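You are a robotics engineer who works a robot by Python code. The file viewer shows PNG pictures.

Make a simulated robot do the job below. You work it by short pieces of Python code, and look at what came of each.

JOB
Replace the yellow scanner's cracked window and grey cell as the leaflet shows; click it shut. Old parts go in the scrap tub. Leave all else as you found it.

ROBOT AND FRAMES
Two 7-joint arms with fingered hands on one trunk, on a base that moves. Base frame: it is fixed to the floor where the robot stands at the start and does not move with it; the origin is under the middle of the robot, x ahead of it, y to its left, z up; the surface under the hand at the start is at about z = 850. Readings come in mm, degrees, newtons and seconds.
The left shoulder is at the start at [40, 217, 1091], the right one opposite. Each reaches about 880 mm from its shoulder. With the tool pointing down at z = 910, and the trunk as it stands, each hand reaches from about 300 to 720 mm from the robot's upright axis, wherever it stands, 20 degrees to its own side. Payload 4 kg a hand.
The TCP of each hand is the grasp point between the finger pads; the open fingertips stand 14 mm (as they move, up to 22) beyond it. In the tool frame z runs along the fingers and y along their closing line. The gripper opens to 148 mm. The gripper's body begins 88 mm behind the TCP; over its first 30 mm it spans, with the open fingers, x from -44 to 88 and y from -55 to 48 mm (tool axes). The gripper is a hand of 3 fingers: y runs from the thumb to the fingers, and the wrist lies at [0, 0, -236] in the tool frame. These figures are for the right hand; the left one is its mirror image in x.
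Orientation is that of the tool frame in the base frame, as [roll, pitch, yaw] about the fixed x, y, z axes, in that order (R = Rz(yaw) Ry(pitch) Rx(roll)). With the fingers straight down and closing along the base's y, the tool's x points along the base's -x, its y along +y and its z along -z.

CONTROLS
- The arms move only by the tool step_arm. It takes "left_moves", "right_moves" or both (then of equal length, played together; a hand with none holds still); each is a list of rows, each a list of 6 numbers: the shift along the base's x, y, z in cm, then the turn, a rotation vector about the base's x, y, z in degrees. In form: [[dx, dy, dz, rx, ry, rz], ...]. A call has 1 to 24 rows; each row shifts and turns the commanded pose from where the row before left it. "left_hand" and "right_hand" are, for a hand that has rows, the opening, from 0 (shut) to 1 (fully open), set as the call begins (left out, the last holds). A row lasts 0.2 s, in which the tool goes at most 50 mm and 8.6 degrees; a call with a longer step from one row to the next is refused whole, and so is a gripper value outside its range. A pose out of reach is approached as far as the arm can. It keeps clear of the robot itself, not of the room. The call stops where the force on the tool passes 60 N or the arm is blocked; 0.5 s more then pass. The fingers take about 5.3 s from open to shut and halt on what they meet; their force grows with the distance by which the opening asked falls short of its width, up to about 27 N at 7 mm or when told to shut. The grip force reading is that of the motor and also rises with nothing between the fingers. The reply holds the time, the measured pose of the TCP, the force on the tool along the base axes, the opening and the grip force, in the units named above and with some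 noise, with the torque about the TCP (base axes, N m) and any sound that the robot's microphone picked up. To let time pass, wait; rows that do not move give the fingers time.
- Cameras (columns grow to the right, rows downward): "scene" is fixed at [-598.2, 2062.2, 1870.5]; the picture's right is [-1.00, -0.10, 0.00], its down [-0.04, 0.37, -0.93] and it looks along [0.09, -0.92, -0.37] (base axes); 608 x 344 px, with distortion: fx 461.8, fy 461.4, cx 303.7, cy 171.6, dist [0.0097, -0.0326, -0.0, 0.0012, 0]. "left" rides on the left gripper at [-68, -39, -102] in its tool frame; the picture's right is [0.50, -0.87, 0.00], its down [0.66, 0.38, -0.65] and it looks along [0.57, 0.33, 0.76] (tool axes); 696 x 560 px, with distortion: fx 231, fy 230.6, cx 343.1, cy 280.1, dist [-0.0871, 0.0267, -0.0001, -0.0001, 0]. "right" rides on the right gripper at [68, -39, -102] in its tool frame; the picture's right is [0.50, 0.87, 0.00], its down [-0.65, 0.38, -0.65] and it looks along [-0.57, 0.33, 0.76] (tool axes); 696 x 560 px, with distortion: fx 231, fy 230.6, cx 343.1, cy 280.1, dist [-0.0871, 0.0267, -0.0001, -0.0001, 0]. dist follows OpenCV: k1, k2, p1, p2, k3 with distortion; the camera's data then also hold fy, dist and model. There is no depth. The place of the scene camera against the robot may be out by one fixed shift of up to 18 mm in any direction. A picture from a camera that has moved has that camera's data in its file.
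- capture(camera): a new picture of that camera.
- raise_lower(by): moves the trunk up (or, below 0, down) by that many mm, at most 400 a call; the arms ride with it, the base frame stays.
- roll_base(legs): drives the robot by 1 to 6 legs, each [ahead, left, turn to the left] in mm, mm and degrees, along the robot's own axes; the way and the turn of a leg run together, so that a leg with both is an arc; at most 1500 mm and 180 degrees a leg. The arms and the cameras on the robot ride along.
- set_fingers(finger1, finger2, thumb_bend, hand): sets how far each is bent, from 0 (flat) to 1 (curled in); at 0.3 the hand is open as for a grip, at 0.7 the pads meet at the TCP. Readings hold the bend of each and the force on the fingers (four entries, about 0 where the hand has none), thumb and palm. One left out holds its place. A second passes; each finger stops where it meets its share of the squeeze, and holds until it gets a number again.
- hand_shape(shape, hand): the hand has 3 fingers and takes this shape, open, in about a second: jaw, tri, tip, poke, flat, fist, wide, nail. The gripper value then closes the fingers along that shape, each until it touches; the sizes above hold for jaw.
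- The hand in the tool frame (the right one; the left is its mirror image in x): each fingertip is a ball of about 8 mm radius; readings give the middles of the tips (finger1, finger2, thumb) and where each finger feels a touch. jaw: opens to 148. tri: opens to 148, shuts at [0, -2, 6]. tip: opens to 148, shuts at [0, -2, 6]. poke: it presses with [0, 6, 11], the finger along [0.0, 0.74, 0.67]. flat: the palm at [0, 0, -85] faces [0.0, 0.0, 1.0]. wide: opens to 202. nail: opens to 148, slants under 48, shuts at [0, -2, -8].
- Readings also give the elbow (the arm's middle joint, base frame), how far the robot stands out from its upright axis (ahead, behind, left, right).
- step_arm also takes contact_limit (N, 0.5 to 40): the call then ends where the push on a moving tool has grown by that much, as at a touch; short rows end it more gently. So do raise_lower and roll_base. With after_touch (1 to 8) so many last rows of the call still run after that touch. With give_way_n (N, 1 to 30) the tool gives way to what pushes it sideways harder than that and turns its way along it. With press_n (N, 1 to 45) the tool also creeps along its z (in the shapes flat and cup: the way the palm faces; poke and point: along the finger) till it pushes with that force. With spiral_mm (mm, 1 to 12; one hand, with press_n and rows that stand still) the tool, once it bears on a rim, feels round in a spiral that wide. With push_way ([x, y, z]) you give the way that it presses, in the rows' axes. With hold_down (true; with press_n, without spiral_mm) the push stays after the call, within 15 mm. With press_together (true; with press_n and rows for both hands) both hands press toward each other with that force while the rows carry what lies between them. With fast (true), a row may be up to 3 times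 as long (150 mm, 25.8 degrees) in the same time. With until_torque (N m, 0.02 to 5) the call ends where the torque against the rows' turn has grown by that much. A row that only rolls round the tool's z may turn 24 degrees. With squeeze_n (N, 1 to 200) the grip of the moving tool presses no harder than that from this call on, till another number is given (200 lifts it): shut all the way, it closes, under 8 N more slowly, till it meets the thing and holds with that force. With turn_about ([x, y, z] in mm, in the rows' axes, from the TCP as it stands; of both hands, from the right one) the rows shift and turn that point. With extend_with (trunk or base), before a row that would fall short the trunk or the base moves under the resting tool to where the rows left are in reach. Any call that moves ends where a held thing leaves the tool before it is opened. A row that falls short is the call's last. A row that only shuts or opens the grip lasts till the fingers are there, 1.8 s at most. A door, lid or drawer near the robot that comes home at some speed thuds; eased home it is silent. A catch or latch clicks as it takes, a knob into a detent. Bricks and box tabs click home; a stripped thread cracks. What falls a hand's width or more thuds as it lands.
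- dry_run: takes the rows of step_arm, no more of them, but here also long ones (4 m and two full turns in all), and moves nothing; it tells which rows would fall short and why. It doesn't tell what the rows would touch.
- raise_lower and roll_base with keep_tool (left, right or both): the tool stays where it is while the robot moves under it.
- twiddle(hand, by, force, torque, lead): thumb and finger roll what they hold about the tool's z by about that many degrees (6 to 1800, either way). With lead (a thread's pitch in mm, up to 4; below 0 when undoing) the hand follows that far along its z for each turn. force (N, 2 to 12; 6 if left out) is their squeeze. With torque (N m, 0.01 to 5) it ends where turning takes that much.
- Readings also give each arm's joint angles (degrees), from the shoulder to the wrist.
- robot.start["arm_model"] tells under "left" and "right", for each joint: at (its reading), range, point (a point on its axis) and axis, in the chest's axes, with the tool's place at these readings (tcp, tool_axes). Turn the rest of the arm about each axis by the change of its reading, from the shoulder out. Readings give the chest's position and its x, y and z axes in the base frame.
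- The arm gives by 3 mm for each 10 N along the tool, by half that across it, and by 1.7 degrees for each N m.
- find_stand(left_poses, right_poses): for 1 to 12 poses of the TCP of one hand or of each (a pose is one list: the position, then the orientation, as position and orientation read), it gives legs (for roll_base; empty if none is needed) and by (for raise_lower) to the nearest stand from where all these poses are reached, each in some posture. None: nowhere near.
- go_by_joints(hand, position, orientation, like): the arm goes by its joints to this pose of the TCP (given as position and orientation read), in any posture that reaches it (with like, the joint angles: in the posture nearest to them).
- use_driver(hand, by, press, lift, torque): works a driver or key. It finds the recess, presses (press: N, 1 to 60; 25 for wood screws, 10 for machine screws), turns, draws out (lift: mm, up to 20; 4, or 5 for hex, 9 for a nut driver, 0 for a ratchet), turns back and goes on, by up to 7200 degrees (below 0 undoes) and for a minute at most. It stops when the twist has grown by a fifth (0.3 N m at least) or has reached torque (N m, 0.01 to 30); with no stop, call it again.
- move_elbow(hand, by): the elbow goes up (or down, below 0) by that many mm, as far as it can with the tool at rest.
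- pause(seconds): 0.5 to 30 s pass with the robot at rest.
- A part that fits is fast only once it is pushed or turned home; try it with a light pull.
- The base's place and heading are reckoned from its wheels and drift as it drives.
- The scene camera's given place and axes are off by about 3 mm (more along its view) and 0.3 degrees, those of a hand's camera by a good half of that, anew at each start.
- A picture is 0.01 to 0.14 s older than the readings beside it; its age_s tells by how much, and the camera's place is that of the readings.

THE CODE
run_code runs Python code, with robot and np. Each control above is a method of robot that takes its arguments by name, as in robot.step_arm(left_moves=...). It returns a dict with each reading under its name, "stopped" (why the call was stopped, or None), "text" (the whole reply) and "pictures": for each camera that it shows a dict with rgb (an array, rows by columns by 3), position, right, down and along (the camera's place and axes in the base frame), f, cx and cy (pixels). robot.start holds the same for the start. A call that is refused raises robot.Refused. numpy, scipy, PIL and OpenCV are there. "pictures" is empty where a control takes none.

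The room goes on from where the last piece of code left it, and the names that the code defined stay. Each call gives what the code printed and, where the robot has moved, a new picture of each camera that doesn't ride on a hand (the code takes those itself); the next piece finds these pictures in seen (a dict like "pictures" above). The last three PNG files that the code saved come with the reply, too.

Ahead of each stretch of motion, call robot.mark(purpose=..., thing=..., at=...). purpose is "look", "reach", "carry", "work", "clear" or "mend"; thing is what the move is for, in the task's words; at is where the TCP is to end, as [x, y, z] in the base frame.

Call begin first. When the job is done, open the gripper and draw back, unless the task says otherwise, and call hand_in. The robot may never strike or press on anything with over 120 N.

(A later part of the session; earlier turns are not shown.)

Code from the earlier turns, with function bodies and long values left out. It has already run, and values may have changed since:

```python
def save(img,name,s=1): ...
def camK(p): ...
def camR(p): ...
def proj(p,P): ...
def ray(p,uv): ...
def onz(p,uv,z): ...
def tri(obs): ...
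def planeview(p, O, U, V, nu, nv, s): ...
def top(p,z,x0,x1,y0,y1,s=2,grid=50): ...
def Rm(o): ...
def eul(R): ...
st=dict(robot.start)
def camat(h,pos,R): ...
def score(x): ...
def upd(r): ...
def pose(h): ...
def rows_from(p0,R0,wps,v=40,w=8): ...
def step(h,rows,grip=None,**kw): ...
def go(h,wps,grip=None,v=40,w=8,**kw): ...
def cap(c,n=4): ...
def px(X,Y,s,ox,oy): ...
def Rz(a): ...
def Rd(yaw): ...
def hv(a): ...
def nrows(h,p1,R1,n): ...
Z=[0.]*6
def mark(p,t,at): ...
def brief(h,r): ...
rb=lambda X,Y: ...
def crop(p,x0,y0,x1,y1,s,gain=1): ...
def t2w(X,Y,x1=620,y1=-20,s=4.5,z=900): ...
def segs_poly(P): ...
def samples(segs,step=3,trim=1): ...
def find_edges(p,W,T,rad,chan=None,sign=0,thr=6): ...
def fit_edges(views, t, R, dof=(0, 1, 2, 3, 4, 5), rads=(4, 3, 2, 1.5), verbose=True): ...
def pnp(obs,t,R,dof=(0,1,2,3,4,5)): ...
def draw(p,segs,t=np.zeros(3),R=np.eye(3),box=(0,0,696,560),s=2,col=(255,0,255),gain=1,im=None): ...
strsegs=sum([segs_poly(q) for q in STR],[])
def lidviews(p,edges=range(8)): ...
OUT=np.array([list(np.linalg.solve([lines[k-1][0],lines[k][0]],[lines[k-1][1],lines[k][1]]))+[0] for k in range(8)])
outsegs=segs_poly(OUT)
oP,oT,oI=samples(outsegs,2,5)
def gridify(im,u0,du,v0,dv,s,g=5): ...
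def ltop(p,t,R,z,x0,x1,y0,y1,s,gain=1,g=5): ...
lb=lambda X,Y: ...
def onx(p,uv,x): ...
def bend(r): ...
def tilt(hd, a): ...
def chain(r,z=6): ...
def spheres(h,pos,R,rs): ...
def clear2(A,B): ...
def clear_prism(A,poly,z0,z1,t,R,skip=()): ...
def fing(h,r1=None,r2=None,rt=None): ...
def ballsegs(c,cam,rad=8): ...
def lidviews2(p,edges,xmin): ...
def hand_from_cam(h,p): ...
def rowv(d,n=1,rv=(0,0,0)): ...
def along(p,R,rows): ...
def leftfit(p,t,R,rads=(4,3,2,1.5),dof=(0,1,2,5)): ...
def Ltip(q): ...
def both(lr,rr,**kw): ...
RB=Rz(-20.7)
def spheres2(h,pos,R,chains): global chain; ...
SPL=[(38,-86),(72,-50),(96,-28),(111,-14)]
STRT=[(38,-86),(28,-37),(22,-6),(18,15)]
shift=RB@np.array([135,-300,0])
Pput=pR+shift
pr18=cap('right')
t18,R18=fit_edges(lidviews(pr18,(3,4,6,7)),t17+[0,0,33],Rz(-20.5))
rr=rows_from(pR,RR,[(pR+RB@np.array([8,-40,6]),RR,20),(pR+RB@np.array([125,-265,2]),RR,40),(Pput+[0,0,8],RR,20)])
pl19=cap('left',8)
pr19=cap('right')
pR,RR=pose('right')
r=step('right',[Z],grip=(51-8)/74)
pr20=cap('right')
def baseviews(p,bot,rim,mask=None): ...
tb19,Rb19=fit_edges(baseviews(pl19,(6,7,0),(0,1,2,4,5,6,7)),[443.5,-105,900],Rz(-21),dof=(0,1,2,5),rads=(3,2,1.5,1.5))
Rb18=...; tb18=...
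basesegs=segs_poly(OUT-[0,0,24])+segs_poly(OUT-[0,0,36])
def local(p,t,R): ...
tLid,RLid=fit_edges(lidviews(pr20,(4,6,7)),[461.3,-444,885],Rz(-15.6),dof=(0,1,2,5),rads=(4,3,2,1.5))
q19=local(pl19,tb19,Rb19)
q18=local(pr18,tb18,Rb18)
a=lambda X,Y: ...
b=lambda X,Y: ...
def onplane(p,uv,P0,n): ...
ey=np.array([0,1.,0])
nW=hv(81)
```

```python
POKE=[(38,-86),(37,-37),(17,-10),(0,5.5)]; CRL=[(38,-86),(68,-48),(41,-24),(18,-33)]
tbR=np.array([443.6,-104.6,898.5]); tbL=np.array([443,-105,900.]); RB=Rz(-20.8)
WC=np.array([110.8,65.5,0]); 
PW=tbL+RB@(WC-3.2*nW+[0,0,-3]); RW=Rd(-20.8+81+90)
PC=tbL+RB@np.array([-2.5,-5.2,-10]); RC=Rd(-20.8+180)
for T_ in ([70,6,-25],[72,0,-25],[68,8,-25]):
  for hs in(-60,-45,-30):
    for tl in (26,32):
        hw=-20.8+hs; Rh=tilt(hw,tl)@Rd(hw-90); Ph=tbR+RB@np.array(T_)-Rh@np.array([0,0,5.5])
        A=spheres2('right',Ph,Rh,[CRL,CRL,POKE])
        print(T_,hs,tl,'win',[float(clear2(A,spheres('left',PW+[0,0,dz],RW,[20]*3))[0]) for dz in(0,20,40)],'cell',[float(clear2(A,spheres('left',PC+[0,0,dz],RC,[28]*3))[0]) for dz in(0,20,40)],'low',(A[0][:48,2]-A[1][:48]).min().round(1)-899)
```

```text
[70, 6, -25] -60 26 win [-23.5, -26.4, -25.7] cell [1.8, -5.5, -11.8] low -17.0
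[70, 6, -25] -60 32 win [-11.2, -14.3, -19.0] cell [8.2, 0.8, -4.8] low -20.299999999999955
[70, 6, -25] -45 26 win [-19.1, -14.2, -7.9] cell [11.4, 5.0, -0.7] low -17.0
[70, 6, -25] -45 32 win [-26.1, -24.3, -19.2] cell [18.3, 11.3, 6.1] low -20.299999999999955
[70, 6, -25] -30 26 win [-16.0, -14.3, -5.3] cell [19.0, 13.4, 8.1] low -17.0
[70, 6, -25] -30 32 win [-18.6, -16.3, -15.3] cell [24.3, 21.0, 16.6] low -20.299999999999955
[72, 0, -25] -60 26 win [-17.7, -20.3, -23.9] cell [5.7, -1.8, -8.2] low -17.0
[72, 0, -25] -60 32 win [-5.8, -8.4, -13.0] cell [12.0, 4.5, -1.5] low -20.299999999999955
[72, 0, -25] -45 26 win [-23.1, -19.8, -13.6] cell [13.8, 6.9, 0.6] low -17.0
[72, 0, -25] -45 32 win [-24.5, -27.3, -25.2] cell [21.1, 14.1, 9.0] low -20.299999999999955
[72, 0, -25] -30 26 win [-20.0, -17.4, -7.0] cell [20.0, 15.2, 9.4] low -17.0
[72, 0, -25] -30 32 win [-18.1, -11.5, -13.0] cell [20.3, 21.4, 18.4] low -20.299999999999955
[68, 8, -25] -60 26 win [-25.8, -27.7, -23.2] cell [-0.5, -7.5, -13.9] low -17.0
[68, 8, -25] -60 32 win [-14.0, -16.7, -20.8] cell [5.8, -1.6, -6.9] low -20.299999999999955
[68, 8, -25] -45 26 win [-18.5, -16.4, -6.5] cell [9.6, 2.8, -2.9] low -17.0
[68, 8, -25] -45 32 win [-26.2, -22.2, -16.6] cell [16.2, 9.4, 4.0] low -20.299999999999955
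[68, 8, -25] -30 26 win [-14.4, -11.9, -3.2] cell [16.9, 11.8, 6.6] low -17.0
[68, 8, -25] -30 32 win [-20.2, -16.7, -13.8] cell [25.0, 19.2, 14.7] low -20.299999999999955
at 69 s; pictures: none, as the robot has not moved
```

```python
Wl=[spheres('left',PW+[0,0,dz],RW,[20]*3) for dz in(0,20,35)]; Cl=[spheres('left',PC+[0,0,dz],RC,[28]*3) for dz in(0,15,30)]
def holdpose(T_,hs,tl,mode):
    hw=-20.8+hs
    if mode=='poke':
        Rh=tilt(hw,tl)@Rd(hw-90); Ph=tbR+RB@np.array(T_)-Rh@np.array([0,0,5.5]); ch=[CRL,CRL,POKE]
    else:
        Rh=tilt(hw,tl)@Rd(hw+150); Ph=tbR+RB@np.array(T_)-Rh@np.array([-15.6,9,15]); ch=[SPL,STRT,SPL]
    return Ph,Rh,spheres2('right',Ph,Rh,ch)
for mode,tl in(('poke',31),('strt',22)):
  for T_ in ([70,4,-25],[90,3,-22],[100,0,-20]):
    print(mode,T_)
    print('   ',[(hs,min(float(clear2(holdpose(T_,hs,tl,mode)[2],w)[0]) for w in Wl),min(float(clear2(holdpose(T_,hs,tl,mode)[2],w)[0]) for w in Cl)) for hs in range(-135,16,15)])
```

```text
poke [70, 4, -25]
    [(-135, 14.5, -33.6), (-120, 12.4, -22.3), (-105, 10.9, -22.2), (-90, 10.1, -19.3), (-75, 2.3, -13.7), (-60, -18.1, -3.1), (-45, -27.3, 6.9), (-30, -20.2, 16.6), (-15, -17.3, 21.0), (0, -22.3, 18.5), (15, -34.9, 16.4)]
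poke [90, 3, -22]
    [(-135, 19.4, -30.0), (-120, 20.3, -21.4), (-105, 19.8, -22.6), (-90, 18.2, -9.8), (-75, 11.0, 3.4), (-60, -3.9, 15.6), (-45, -12.4, 26.9), (-30, -25.4, 33.1), (-15, -21.9, 30.7), (0, -22.6, 28.6), (15, -20.8, 27.0)]
poke [100, 0, -20]
    [(-135, 18.2, -27.2), (-120, 19.5, -20.7), (-105, 20.0, -13.3), (-90, 20.0, 0.1), (-75, 19.3, 13.9), (-60, 6.6, 26.2), (-45, -3.3, 37.3), (-30, -16.8, 38.1), (-15, -22.8, 35.8), (0, -22.0, 34.0), (15, -22.7, 32.8)]
strt [70, 4, -25]
    [(-135, 25.9, -46.3), (-120, 27.7, -28.2), (-105, 29.1, -23.3), (-90, 29.1, -18.4), (-75, 23.0, -8.9), (-60, 15.2, 1.7), (-45, 6.2, 11.9), (-30, -5.3, 21.7), (-15, -18.5, 27.7), (0, -22.9, 30.0), (15, -39.6, 31.8)]
strt [90, 3, -22]
    [(-135, 22.1, -45.2), (-120, 23.3, -22.3), (-105, 23.9, -18.1), (-90, 23.1, -4.1), (-75, 21.2, 8.5), (-60, 15.6, 21.0), (-45, 8.3, 31.6), (-30, -2.4, 40.3), (-15, -17.2, 42.4), (0, -23.2, 44.2), (15, -22.9, 45.4)]
strt [100, 0, -20]
    [(-135, 20.5, -40.5), (-120, 22.7, -21.6), (-105, 23.3, -8.9), (-90, 23.2, 5.8), (-75, 22.4, 18.9), (-60, 19.5, 31.4), (-45, 13.0, 41.9), (-30, 0.9, 47.6), (-15, -12.6, 49.6), (0, -20.9, 51.0), (15, -23.1, 51.9)]
at 69 s; pictures: none, as the robot has not moved
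```

```python
PC2=tbL+RB@np.array([-2.5,5.2,-10]); RC2=Rd(-20.8+120); Cl2=[spheres('left',PC2+[0,0,dz],RC2,[28]*3) for dz in(0,15,30)]
Cl3=[spheres('left',PC2+[0,0,dz],Rd(-20.8),[28]*3) for dz in(0,15,30)]
for hs in(-70,-62,-55,-48,-40):
    Ph,Rh,A=holdpose([73,2,-25],hs,20,'strt')
    print(hs,[[float(clear2(A,w)[0]) for w in LL] for LL in(Wl,Cl,Cl2,Cl3)],((A[0][[23,71]]-tbR)@RB).round(0).tolist())
```

```text
-70 [[18.4, 24.6, 29.3], [7.1, 1.6, -3.8], [13.6, 17.7, 21.6], [-21.1, -22.8, -14.6]] [[10.0, -105.0, -23.0], [190.0, -39.0, -23.0]]
-62 [[14.5, 20.7, 25.3], [12.4, 7.0, 1.6], [18.4, 22.1, 26.3], [-23.7, -24.3, -10.3]] [[25.0, -113.0, -23.0], [195.0, -23.0, -23.0]]
-55 [[11.0, 17.1, 21.5], [17.0, 11.5, 6.0], [22.1, 25.5, 29.9], [-23.7, -22.2, -8.7]] [[40.0, -118.0, -23.0], [197.0, -8.0, -23.0]]
-48 [[7.0, 12.6, 17.3], [21.4, 15.9, 10.5], [25.7, 28.9, 32.1], [-22.0, -18.3, -6.9]] [[54.0, -121.0, -23.0], [197.0, 8.0, -23.0]]
-40 [[1.9, 6.5, 12.1], [23.6, 20.9, 15.7], [28.2, 30.1, 32.0], [-17.7, -13.3, -3.9]] [[72.0, -122.0, -23.0], [195.0, 25.0, -23.0]]
at 69 s; pictures: none, as the robot has not moved
```

```python
Ph,Rh,A=holdpose([73,2,-25],-55,20,'strt')
pR,RR=pose('right')
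r=step('right',rows_from(pR,RR,[(pR+[0,0,36],RR,18),(pR+[4,30,75],RR,25)]))
mark('reach',"the scanner's lower shell",Ph)
r=upd(robot.hand_shape(shape='flat',hand='right')); print(r['right_fingertips'])
r=upd(robot.set_fingers(hand='right',finger1=0.02,thumb_bend=0.02)); print(r['right_fingertips'])
r=upd(robot.hand_shape(shape='jaw',hand='left')); print(r['left_fingertips'],r['right_fingertips'])
pR,RR=pose('right'); pL,RL0=pose('left')
Rhov=Ph+hv(-76)*18+[0,0,38]; Lhov=PW+[0,0,30]
rr=nrows('right',Rhov,Rh,10); lr=nrows('left',Lhov,RW,10)
print([float(clear2(spheres2('right',a_[0],a_[1],[SPL,STRT,SPL]),spheres('left',b_[0],b_[1],[max(20,82-2.8*i)]*3))[0]) for i,(a_,b_) in enumerate(zip(along(pR,RR,rr),along(pL,RL0,lr)))])
print(robot.dry_run(left_moves=lr,right_moves=rr)['text'])
pr21=cap('right'); save(pr21['rgb'],'b.png',2)
```

```text
t 70.3 stopped: None |pos [469.3, -425.1, 951.4] ori [178.5, 3.8, -136.4] F [-0.5, 0.3, -0.5] T [-0.03, 0.0, 0.0] w 87.2 gf 0.1 [0.1, 0.0, 0.0, 0.0, 0.0, 0.1]
[[15.6, 14.6, 15.1], [-19.7, 11.5, 15.3], [0.1, 29.1, -7.7]]
[[68.8, 39.9, 7.7], [-14.3, 7.3, 15.3], [-0.3, -52.3, 14.3]]
[[-72.1, 42.1, 5.1], [64.9, 37.0, 10.4], [0.5, -83.4, 5.8]] [[92.2, 53.2, -6.8], [-14.3, 7.3, 15.3], [-0.1, -113.8, -14.8]]
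[229.2, 203.7, 178.9, 155.1, 132.6, 111.8, 92.0, 75.3, 53.4, 24.0]
every row is in reach
left fingertips at the last pose, as now bent (base frame): [[484.0, -85.0, 923.0], [606.0, -148.0, 917.0], [609.0, -11.0, 922.0]]
right fingertips at the last pose, as now bent (base frame): [[446.0, -240.0, 907.0], [518.0, -147.0, 910.0], [633.0, -200.0, 913.0]]
at 74 s; pictures: scene, b.png
```

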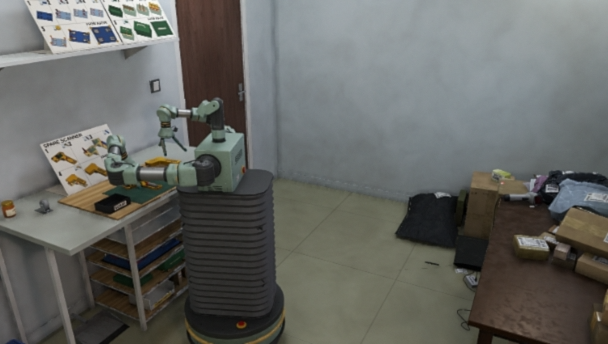

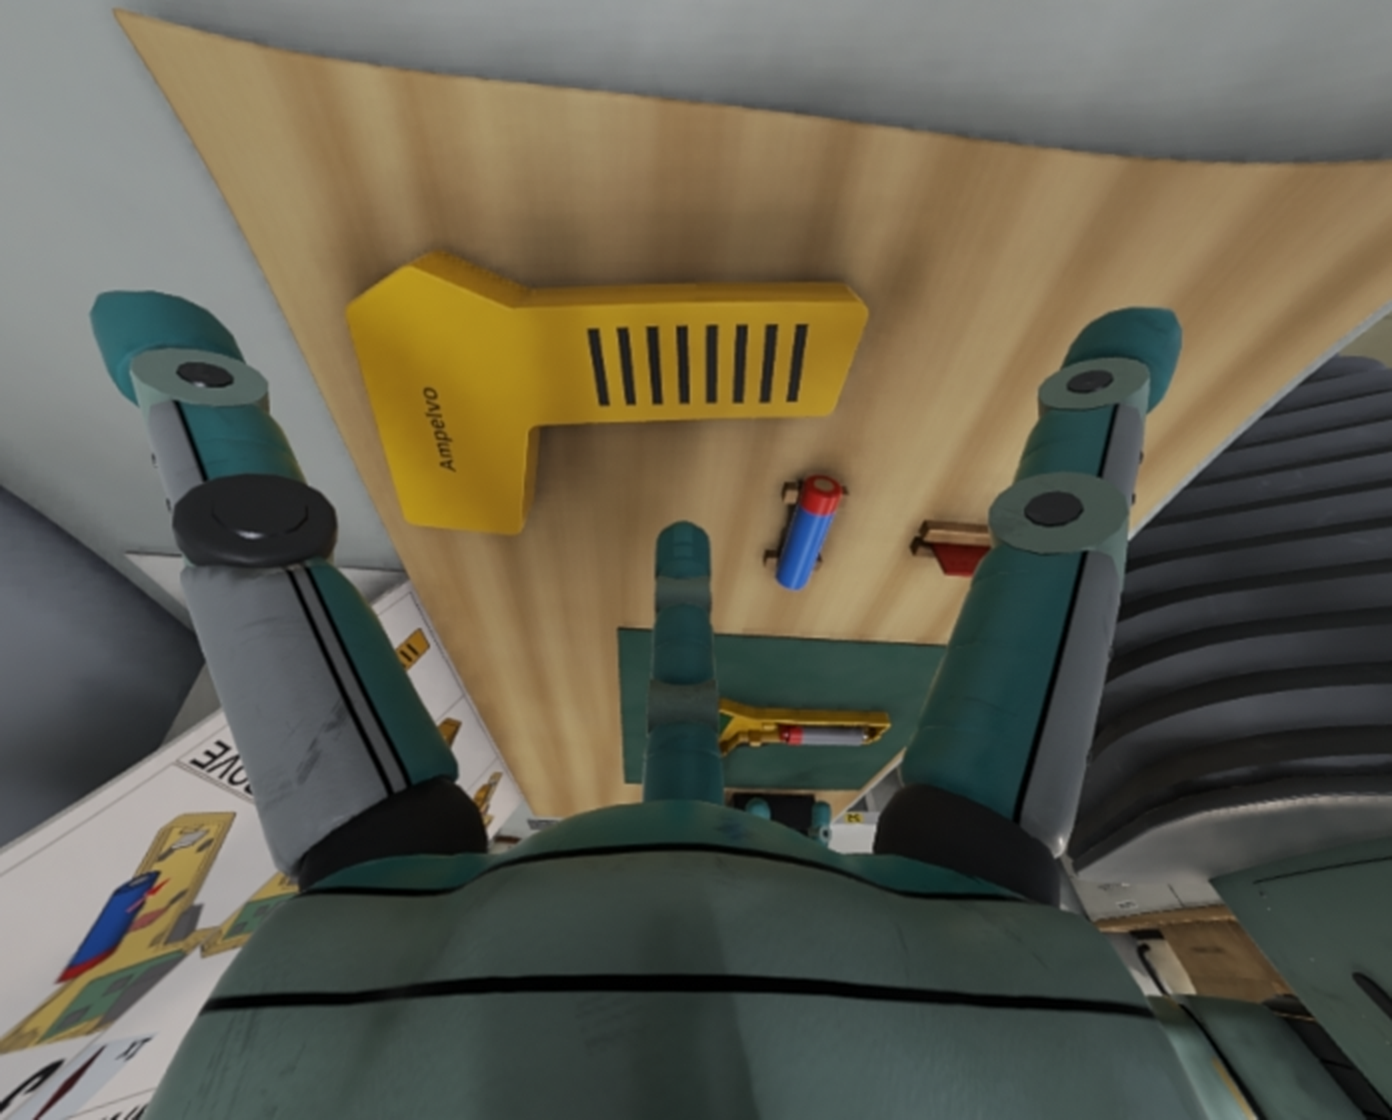

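```python
tLid,RLid=fit_edges(lidviews(pr21,(0,1,4,6,5)),tLid,RLid,dof=(0,1,2,5))
rr=[Z]*2+nrows('right',Rhov,Rh,16); lr=nrows('left',Lhov,RW,18)
mark('reach','the cracked window',PW)
r=both(lr,rr,left_hand=(20-8)/74)
pl22=cap('left',6); pr22=cap('right',6); S22=dict(st)
save(crop(pl22,0,0,696,560,2,1.2),'a.png'); save(crop(pr22,0,0,696,560,2,1.2),'b.png')
```

```text
fit [ 459.82 -442.94  882.23] [  0.     0.   -14.83] n 320 med 0.21
L [567.6, -85.5, 926.8] [-179.8, 0.1, -29.8] F [-1.1, 0.4, 0.2] [0.0, 0.01, 0.04] [0.1, 0.0, 0.0, 0.1, 0.0, 0.0] [[-16.8, 9.7, 5.5], [16.5, 9.9, 5.7], [-0.4, -20.2, 5.8]]
t 78.1 stopped: None |pos [522.5, -168.9, 918.3] ori [169.5, 17.2, -107.1] F [0.4, -0.1, -0.5] T [0.01, -0.01, -0.01] w 179.1 gf 0.0 [0.1, 0.0, 0.1, 0.0, 0.0, 0.0]
   Rtips [[98.3, 57.4, -13.2], [-14.3, 7.3, 15.3], [0.3, -110.9, -13.2]]
at 78 s; pictures: scene, a.png, b.png
```

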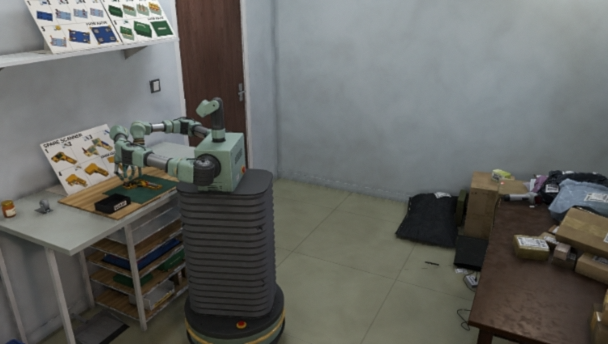

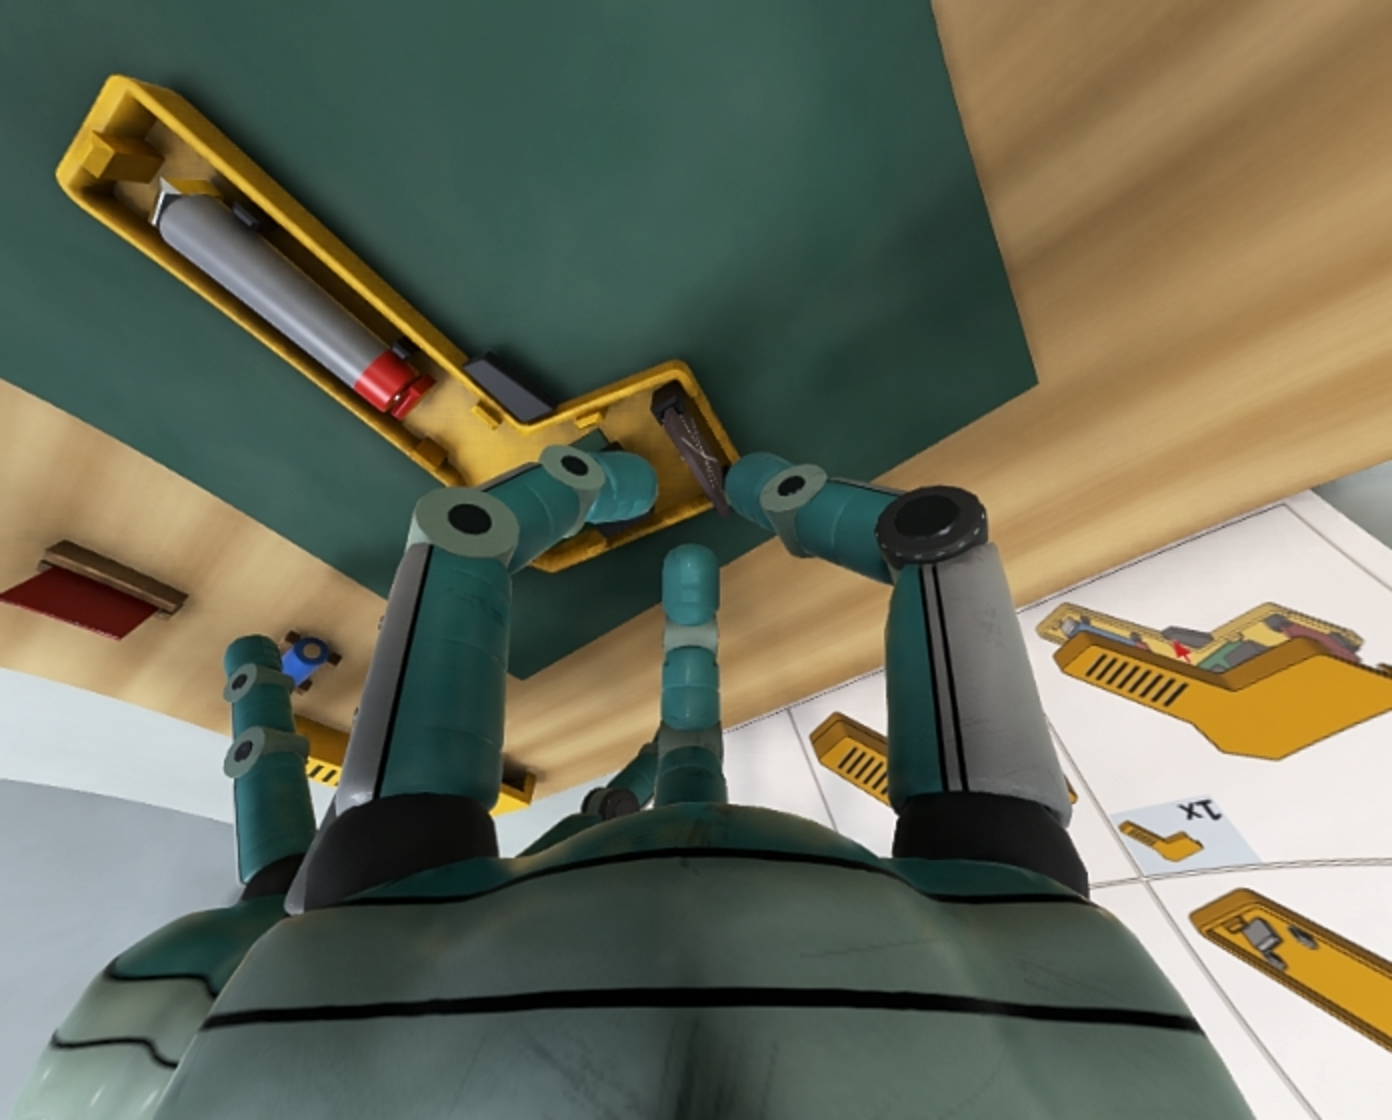

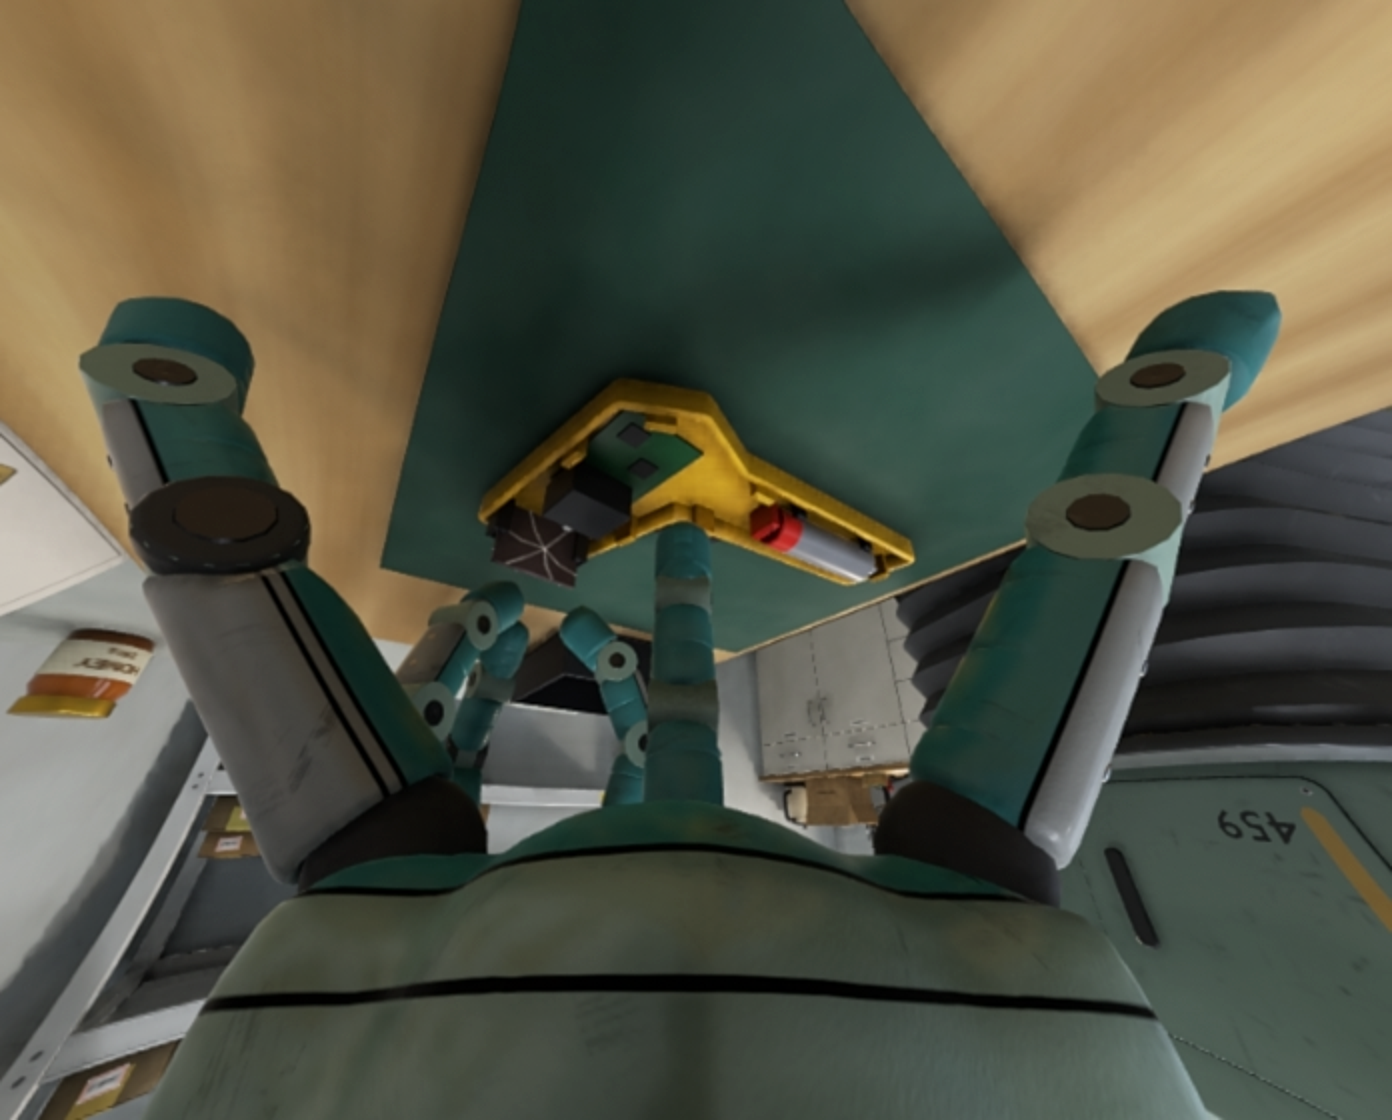

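```python
ZB=-35.4
def baseviews(p,bot,rim,mask=None):
    mm=np.ones(len(oP),bool) if mask is None else mask(oP)
    mb=np.isin(oI,list(bot))&mm; mr=np.isin(oI,list(rim))&mm; V=[]
    if mb.any():V.append((p,oP[mb]+[0,0,ZB],oT[mb],dict(chan=[1,0,-.5],sign=1)))
    if mr.any():V.append((p,oP[mr]-[0,0,24],oT[mr],dict(chan=[1,0,-.5],sign=1,thr=4)))
    return V
oN=np.stack([-oT[:,1],oT[:,0],0*oT[:,0]],1)  # outward normals
def fitbase(p,t,R,mask=None,dof=(0,1,2,5),rads=(4,3,2,1.5),verbose=True):
    c=(p['position']-np.array(t))@R; face=((c-oP)*oN).sum(1)>0
    mm=np.ones(len(oP),bool) if mask is None else mask(oP)
    P=oP+np.where(face[:,None],[0,0,ZB],[0,0,-24.])
    t,R=fit_edges([(p,P[mm],oT[mm],dict(chan=[1,0,-.5],sign=1,thr=12))],t,R,dof=dof,rads=rads,verbose=False)
    f2=mm&(((c-oP)*oN).sum(1)>45)
    return fit_edges([(p,P[mm],oT[mm],dict(chan=[1,0,-.5],sign=1,thr=12))]+([(p,oP[f2]-[0,0,24],oT[f2],dict(chan=[1,0,-.5],sign=1,thr=4))] if f2.any() else []),t,R,dof=dof,rads=(1.5,1.5),verbose=verbose)
tb19,Rb19=fitbase(pl19,tb19,Rb19); tb18,Rb18=fitbase(pr18,tb18,Rb18,lambda P:P[:,1]<-5)
tbl22,Rbl22=fitbase(pl22,tbL,RB); tbr22,Rbr22=fitbase(pr22,tbR,RB)
basesegs=segs_poly(OUT-[0,0,24])+segs_poly(OUT+[0,0,ZB])
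uW=hv(-9.1); nW=hv(80.9)
def boxsegs(c,u,n,L,T,z0,z1):
    c=np.array(c,float); P=[c+u*a_*L/2+n*b_*T/2 for a_,b_ in((1,1),(1,-1),(-1,-1),(-1,1))]
    lo=[q+[0,0,z0] for q in P]; hi=[q+[0,0,z1] for q in P]
    return segs_poly(hi)+segs_poly(lo)+list(zip(lo,hi))
ws=boxsegs(WC,uW,nW,42,3,-33,-3.5)
save(draw(pl22,basesegs+ws,tbl22,Rbl22,box=(290,170,390,270),s=11,gain=2),'a.png')
save(draw(pr22,basesegs+ws,tbr22,Rbr22,box=(225,215,335,305),s=11,gain=2),'b.png')
save(draw(pl19,basesegs+ws,tb19,Rb19,box=(370,190,470,280),s=11,gain=2),'c.png')
```

```text
fit [ 442.16 -105.21  899.76] [  0.     0.   -20.74] n 278 med 0.22
fit [ 444.1  -103.46  897.87] [  0.     0.   -20.65] n 157 med 0.32
fit [ 442.65 -105.35  897.38] [  0.     0.   -20.61] n 280 med 0.16
fit [ 443.25 -105.65  898.77] [  0.     0.   -20.52] n 285 med 0.24
at 78 s; pictures: a.png, b.png, c.png
```

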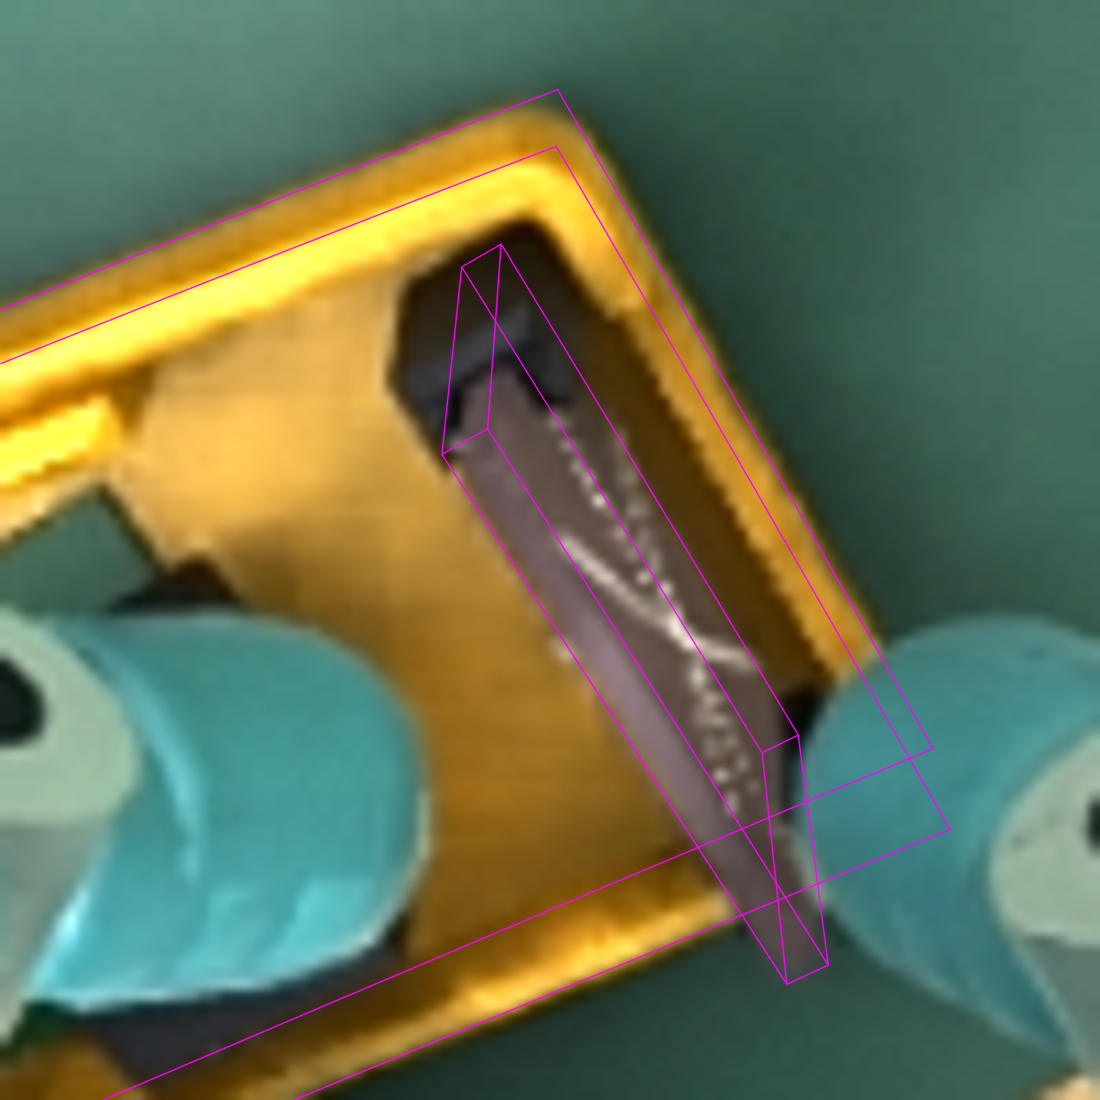

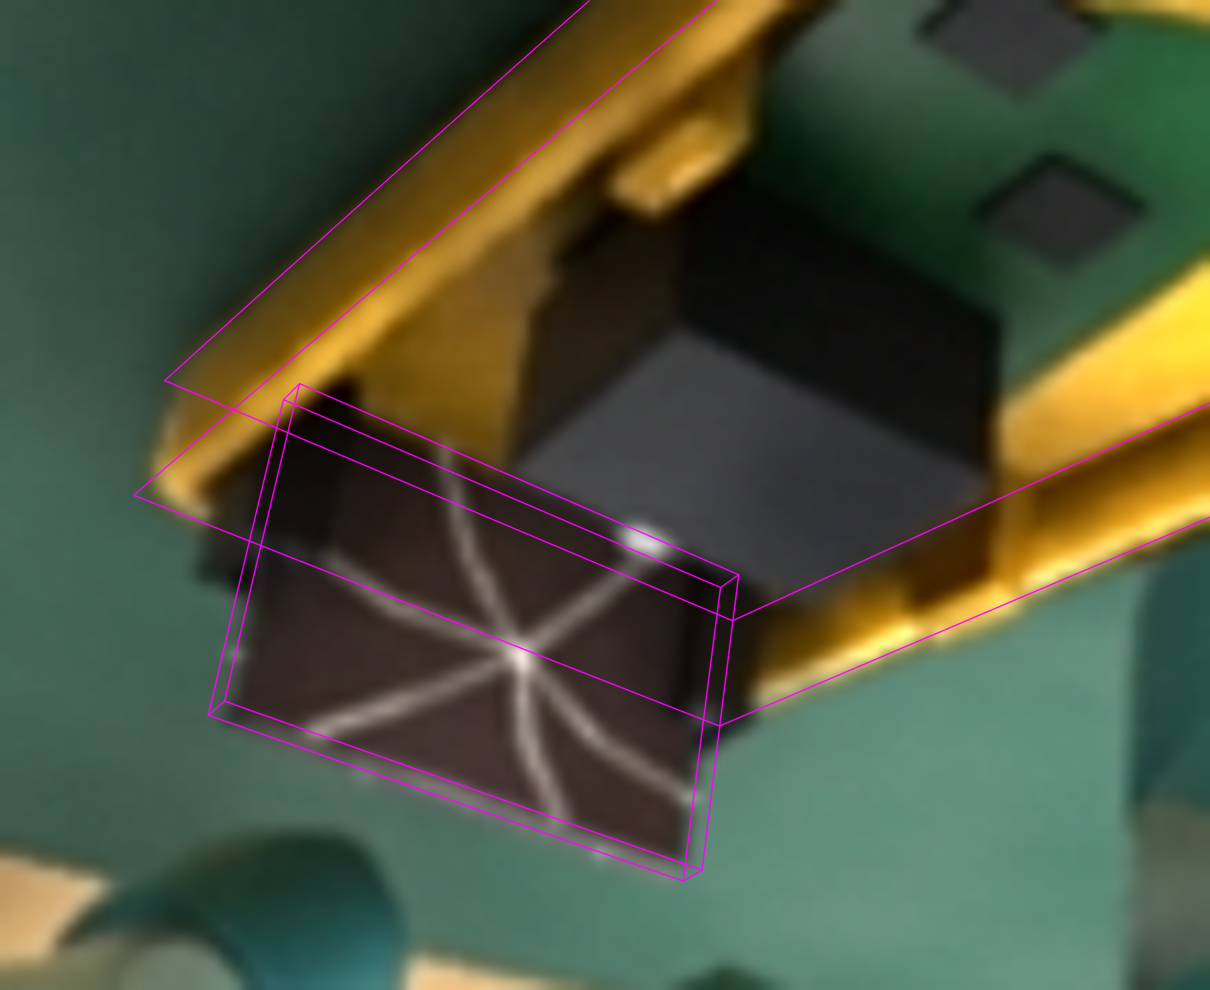

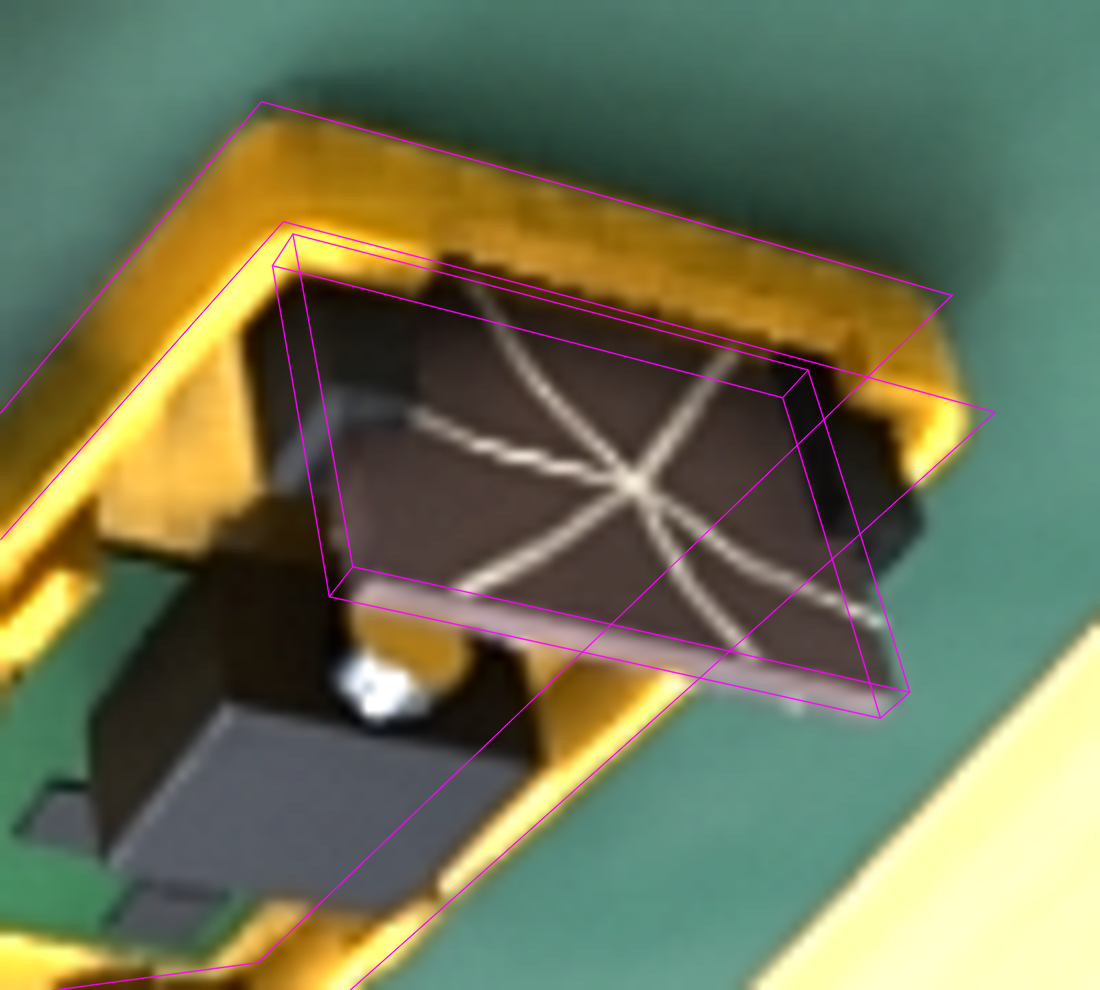

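```python
WC=np.array([110.8,65.4,0]); ws=boxsegs(WC,uW,nW,40,3,-33,-3.3)
pL,RL0=hand_from_cam('left',pl22); pR,RR=hand_from_cam('right',pr22); F2R=np.array(st['right_fingertips'][1])
PW=tbl22+Rbl22@(WC-3.8*nW+[0,0,-3.5]); RW=Rd(eul(Rbl22)[2]+80.9+90)
def Rtip(q): return tbr22+Rbr22@np.array(q)-Rh@F2R
rr=rows_from(pR,RR,[(Rtip([72.5,1,-4]),Rh,10),(Rtip([72.5,2,-23]),Rh,7),(Rtip([72.5,2,-31]),Rh,2)])
lr=[Z]*3+nrows('left',pose('left')[0]+PW-pL,RW,6)
mark('reach','the cracked window',PW)
r=both(lr,rr)
pl23=cap('left'); pr23=cap('right')
tbl23,Rbl23=fitbase(pl23,tbl22,Rbl22); tbr23,Rbr23=fitbase(pr23,tbr22,Rbr22)
pL,RL0=hand_from_cam('left',pl23); q=(pL-tbl23)@Rbl23-WC; print('tcp vs window',q@uW,q@nW,q[2])
save(draw(pl23,ws,tbl23,Rbl23,box=(220,150,460,350),s=5,gain=1.5),'a.png'); save(crop(pr23,160,160,520,380,4,1.5),'b.png')
```

```text
L [566.2, -87.7, 895.0] [179.8, -0.1, -29.8] F [-0.5, 0.0, 0.3] [0.0, -0.01, -0.02] [0.0, 0.1, 0.1, 0.1, 0.0, 0.0] [[-16.8, 9.7, 5.5], [16.5, 9.9, 5.7], [-0.4, -20.2, 5.8]]
t 80.6 stopped: None |pos [515.6, -147.8, 881.3] ori [169.5, 17.5, -107.8] F [1.2, -1.3, 7.8] T [0.15, 0.07, 0.02] w 179.1 gf 3.7 [0.0, 7.0, 0.0, 0.1, 0.1, 0.0]
    ['right_touch: [-, [-17.5, 10.4, 22.4], -]']
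   Rtips [[98.3, 57.4, -13.2], [-14.3, 7.3, 15.3], [0.3, -110.9, -13.2]]
fit [ 441.91 -104.61  899.66] [  0.     0.   -20.63] n 226 med 0.25
fit [ 442.35 -105.98  898.38] [  0.    0.  -20.6] n 231 med 0.26
tcp vs window -1.5712855494008304 -3.3642900659416535 -4.738949408594063
at 81 s; pictures: scene, a.png, b.png
```

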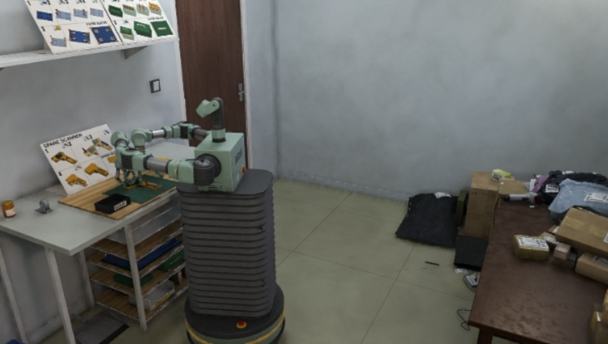

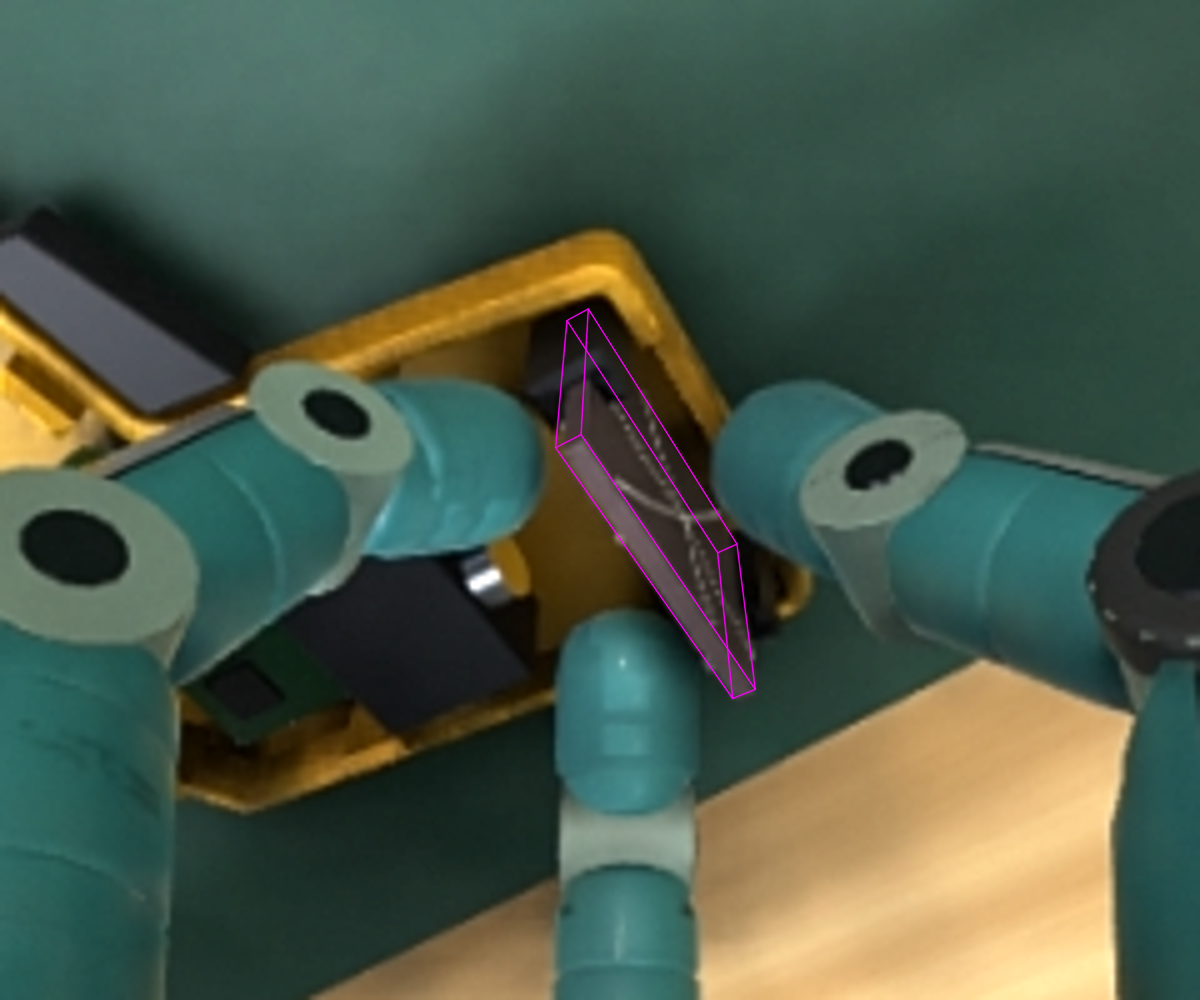

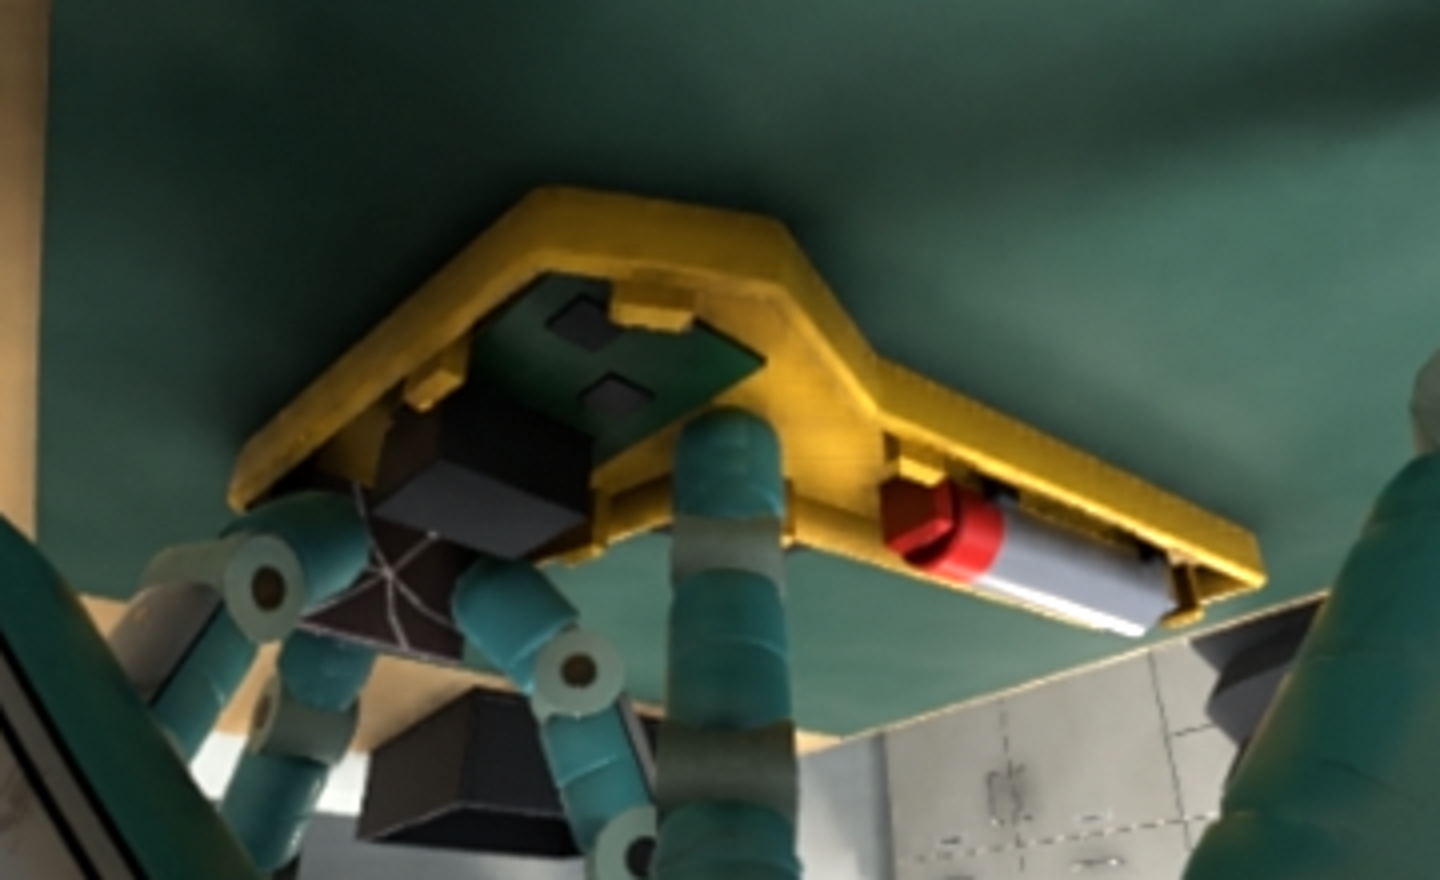

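```python
mark('work','the cracked window',pL+[0,0,25])
r=both(rowv(Rbl23@(1.3*uW),2),rowv([0,0,-4.5],2),left_hand=0); brief('left',r)
pl24=cap('left'); pr24=cap('right')
tbl24,Rbl24=fitbase(pl24,tbl23,Rbl23)
pL,RL0=hand_from_cam('left',pl24); q=(pL-tbl24)@Rbl24-WC; print('tcp vs window',q@uW,q@nW,q[2])
save(draw(pl24,ws,tbl24,Rbl24,box=(220,150,460,350),s=5,gain=1.5),'a.png'); save(crop(pr24,160,160,520,380,4,1.5),'b.png')
```

```text
L [567.5, -87.5, 894.8] [179.7, -0.1, -29.9] F [0.1, -0.1, -1.1] [0.06, -0.01, -0.03] [0.4, 0.5, 0.0, 0.0, 0.8, 0.1] [[-7.2, 5.3, 5.9], [7.7, 4.7, 6.8], [0.0, -12.4, 6.4]]
t 82.2 stopped: None |pos [516.1, -148.1, 881.0] ori [169.5, 17.7, -107.8] F [0.3, -2.7, 14.3] T [0.36, 0.05, 0.02] w 179.1 gf 6.4 [0.1, 14.1, 0.0, 0.1, 0.0, 0.0]
    ['left_touch: [[-7.0, -2.5, 6.3], [7.2, -2.0, 5.7], [0.2, -6.2, 6.3]]', 'right_touch: [-, [-17.7, 10.7, 23.5], -]']
   Rtips [[98.3, 57.4, -13.2], [-15.2, 9.1, 15.0], [0.3, -110.9, -13.2]]
t 82.2 stopped: None |pos [567.5, -87.5, 894.8] ori [179.7, -0.1, -29.9] F [0.1, -0.1, -1.1] T [0.06, -0.01, -0.03] w 4.3 gf 3.6 [0.4, 0.5, 0.0, 0.0, 0.8, 0.1]
    ['left_touch: [[-7.0, -2.5, 6.3], [7.2, -2.0, 5.7], [0.2, -6.2, 6.3]]', 'right_touch: [-, [-17.7, 10.7, 23.5], -]']
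fit [ 442.43 -104.42  897.95] [  0.     0.   -20.68] n 201 med 0.22
tcp vs window -0.29662046671587483 -4.030389430668498 -3.314445813461132
at 82 s; pictures: scene, a.png, b.png
```

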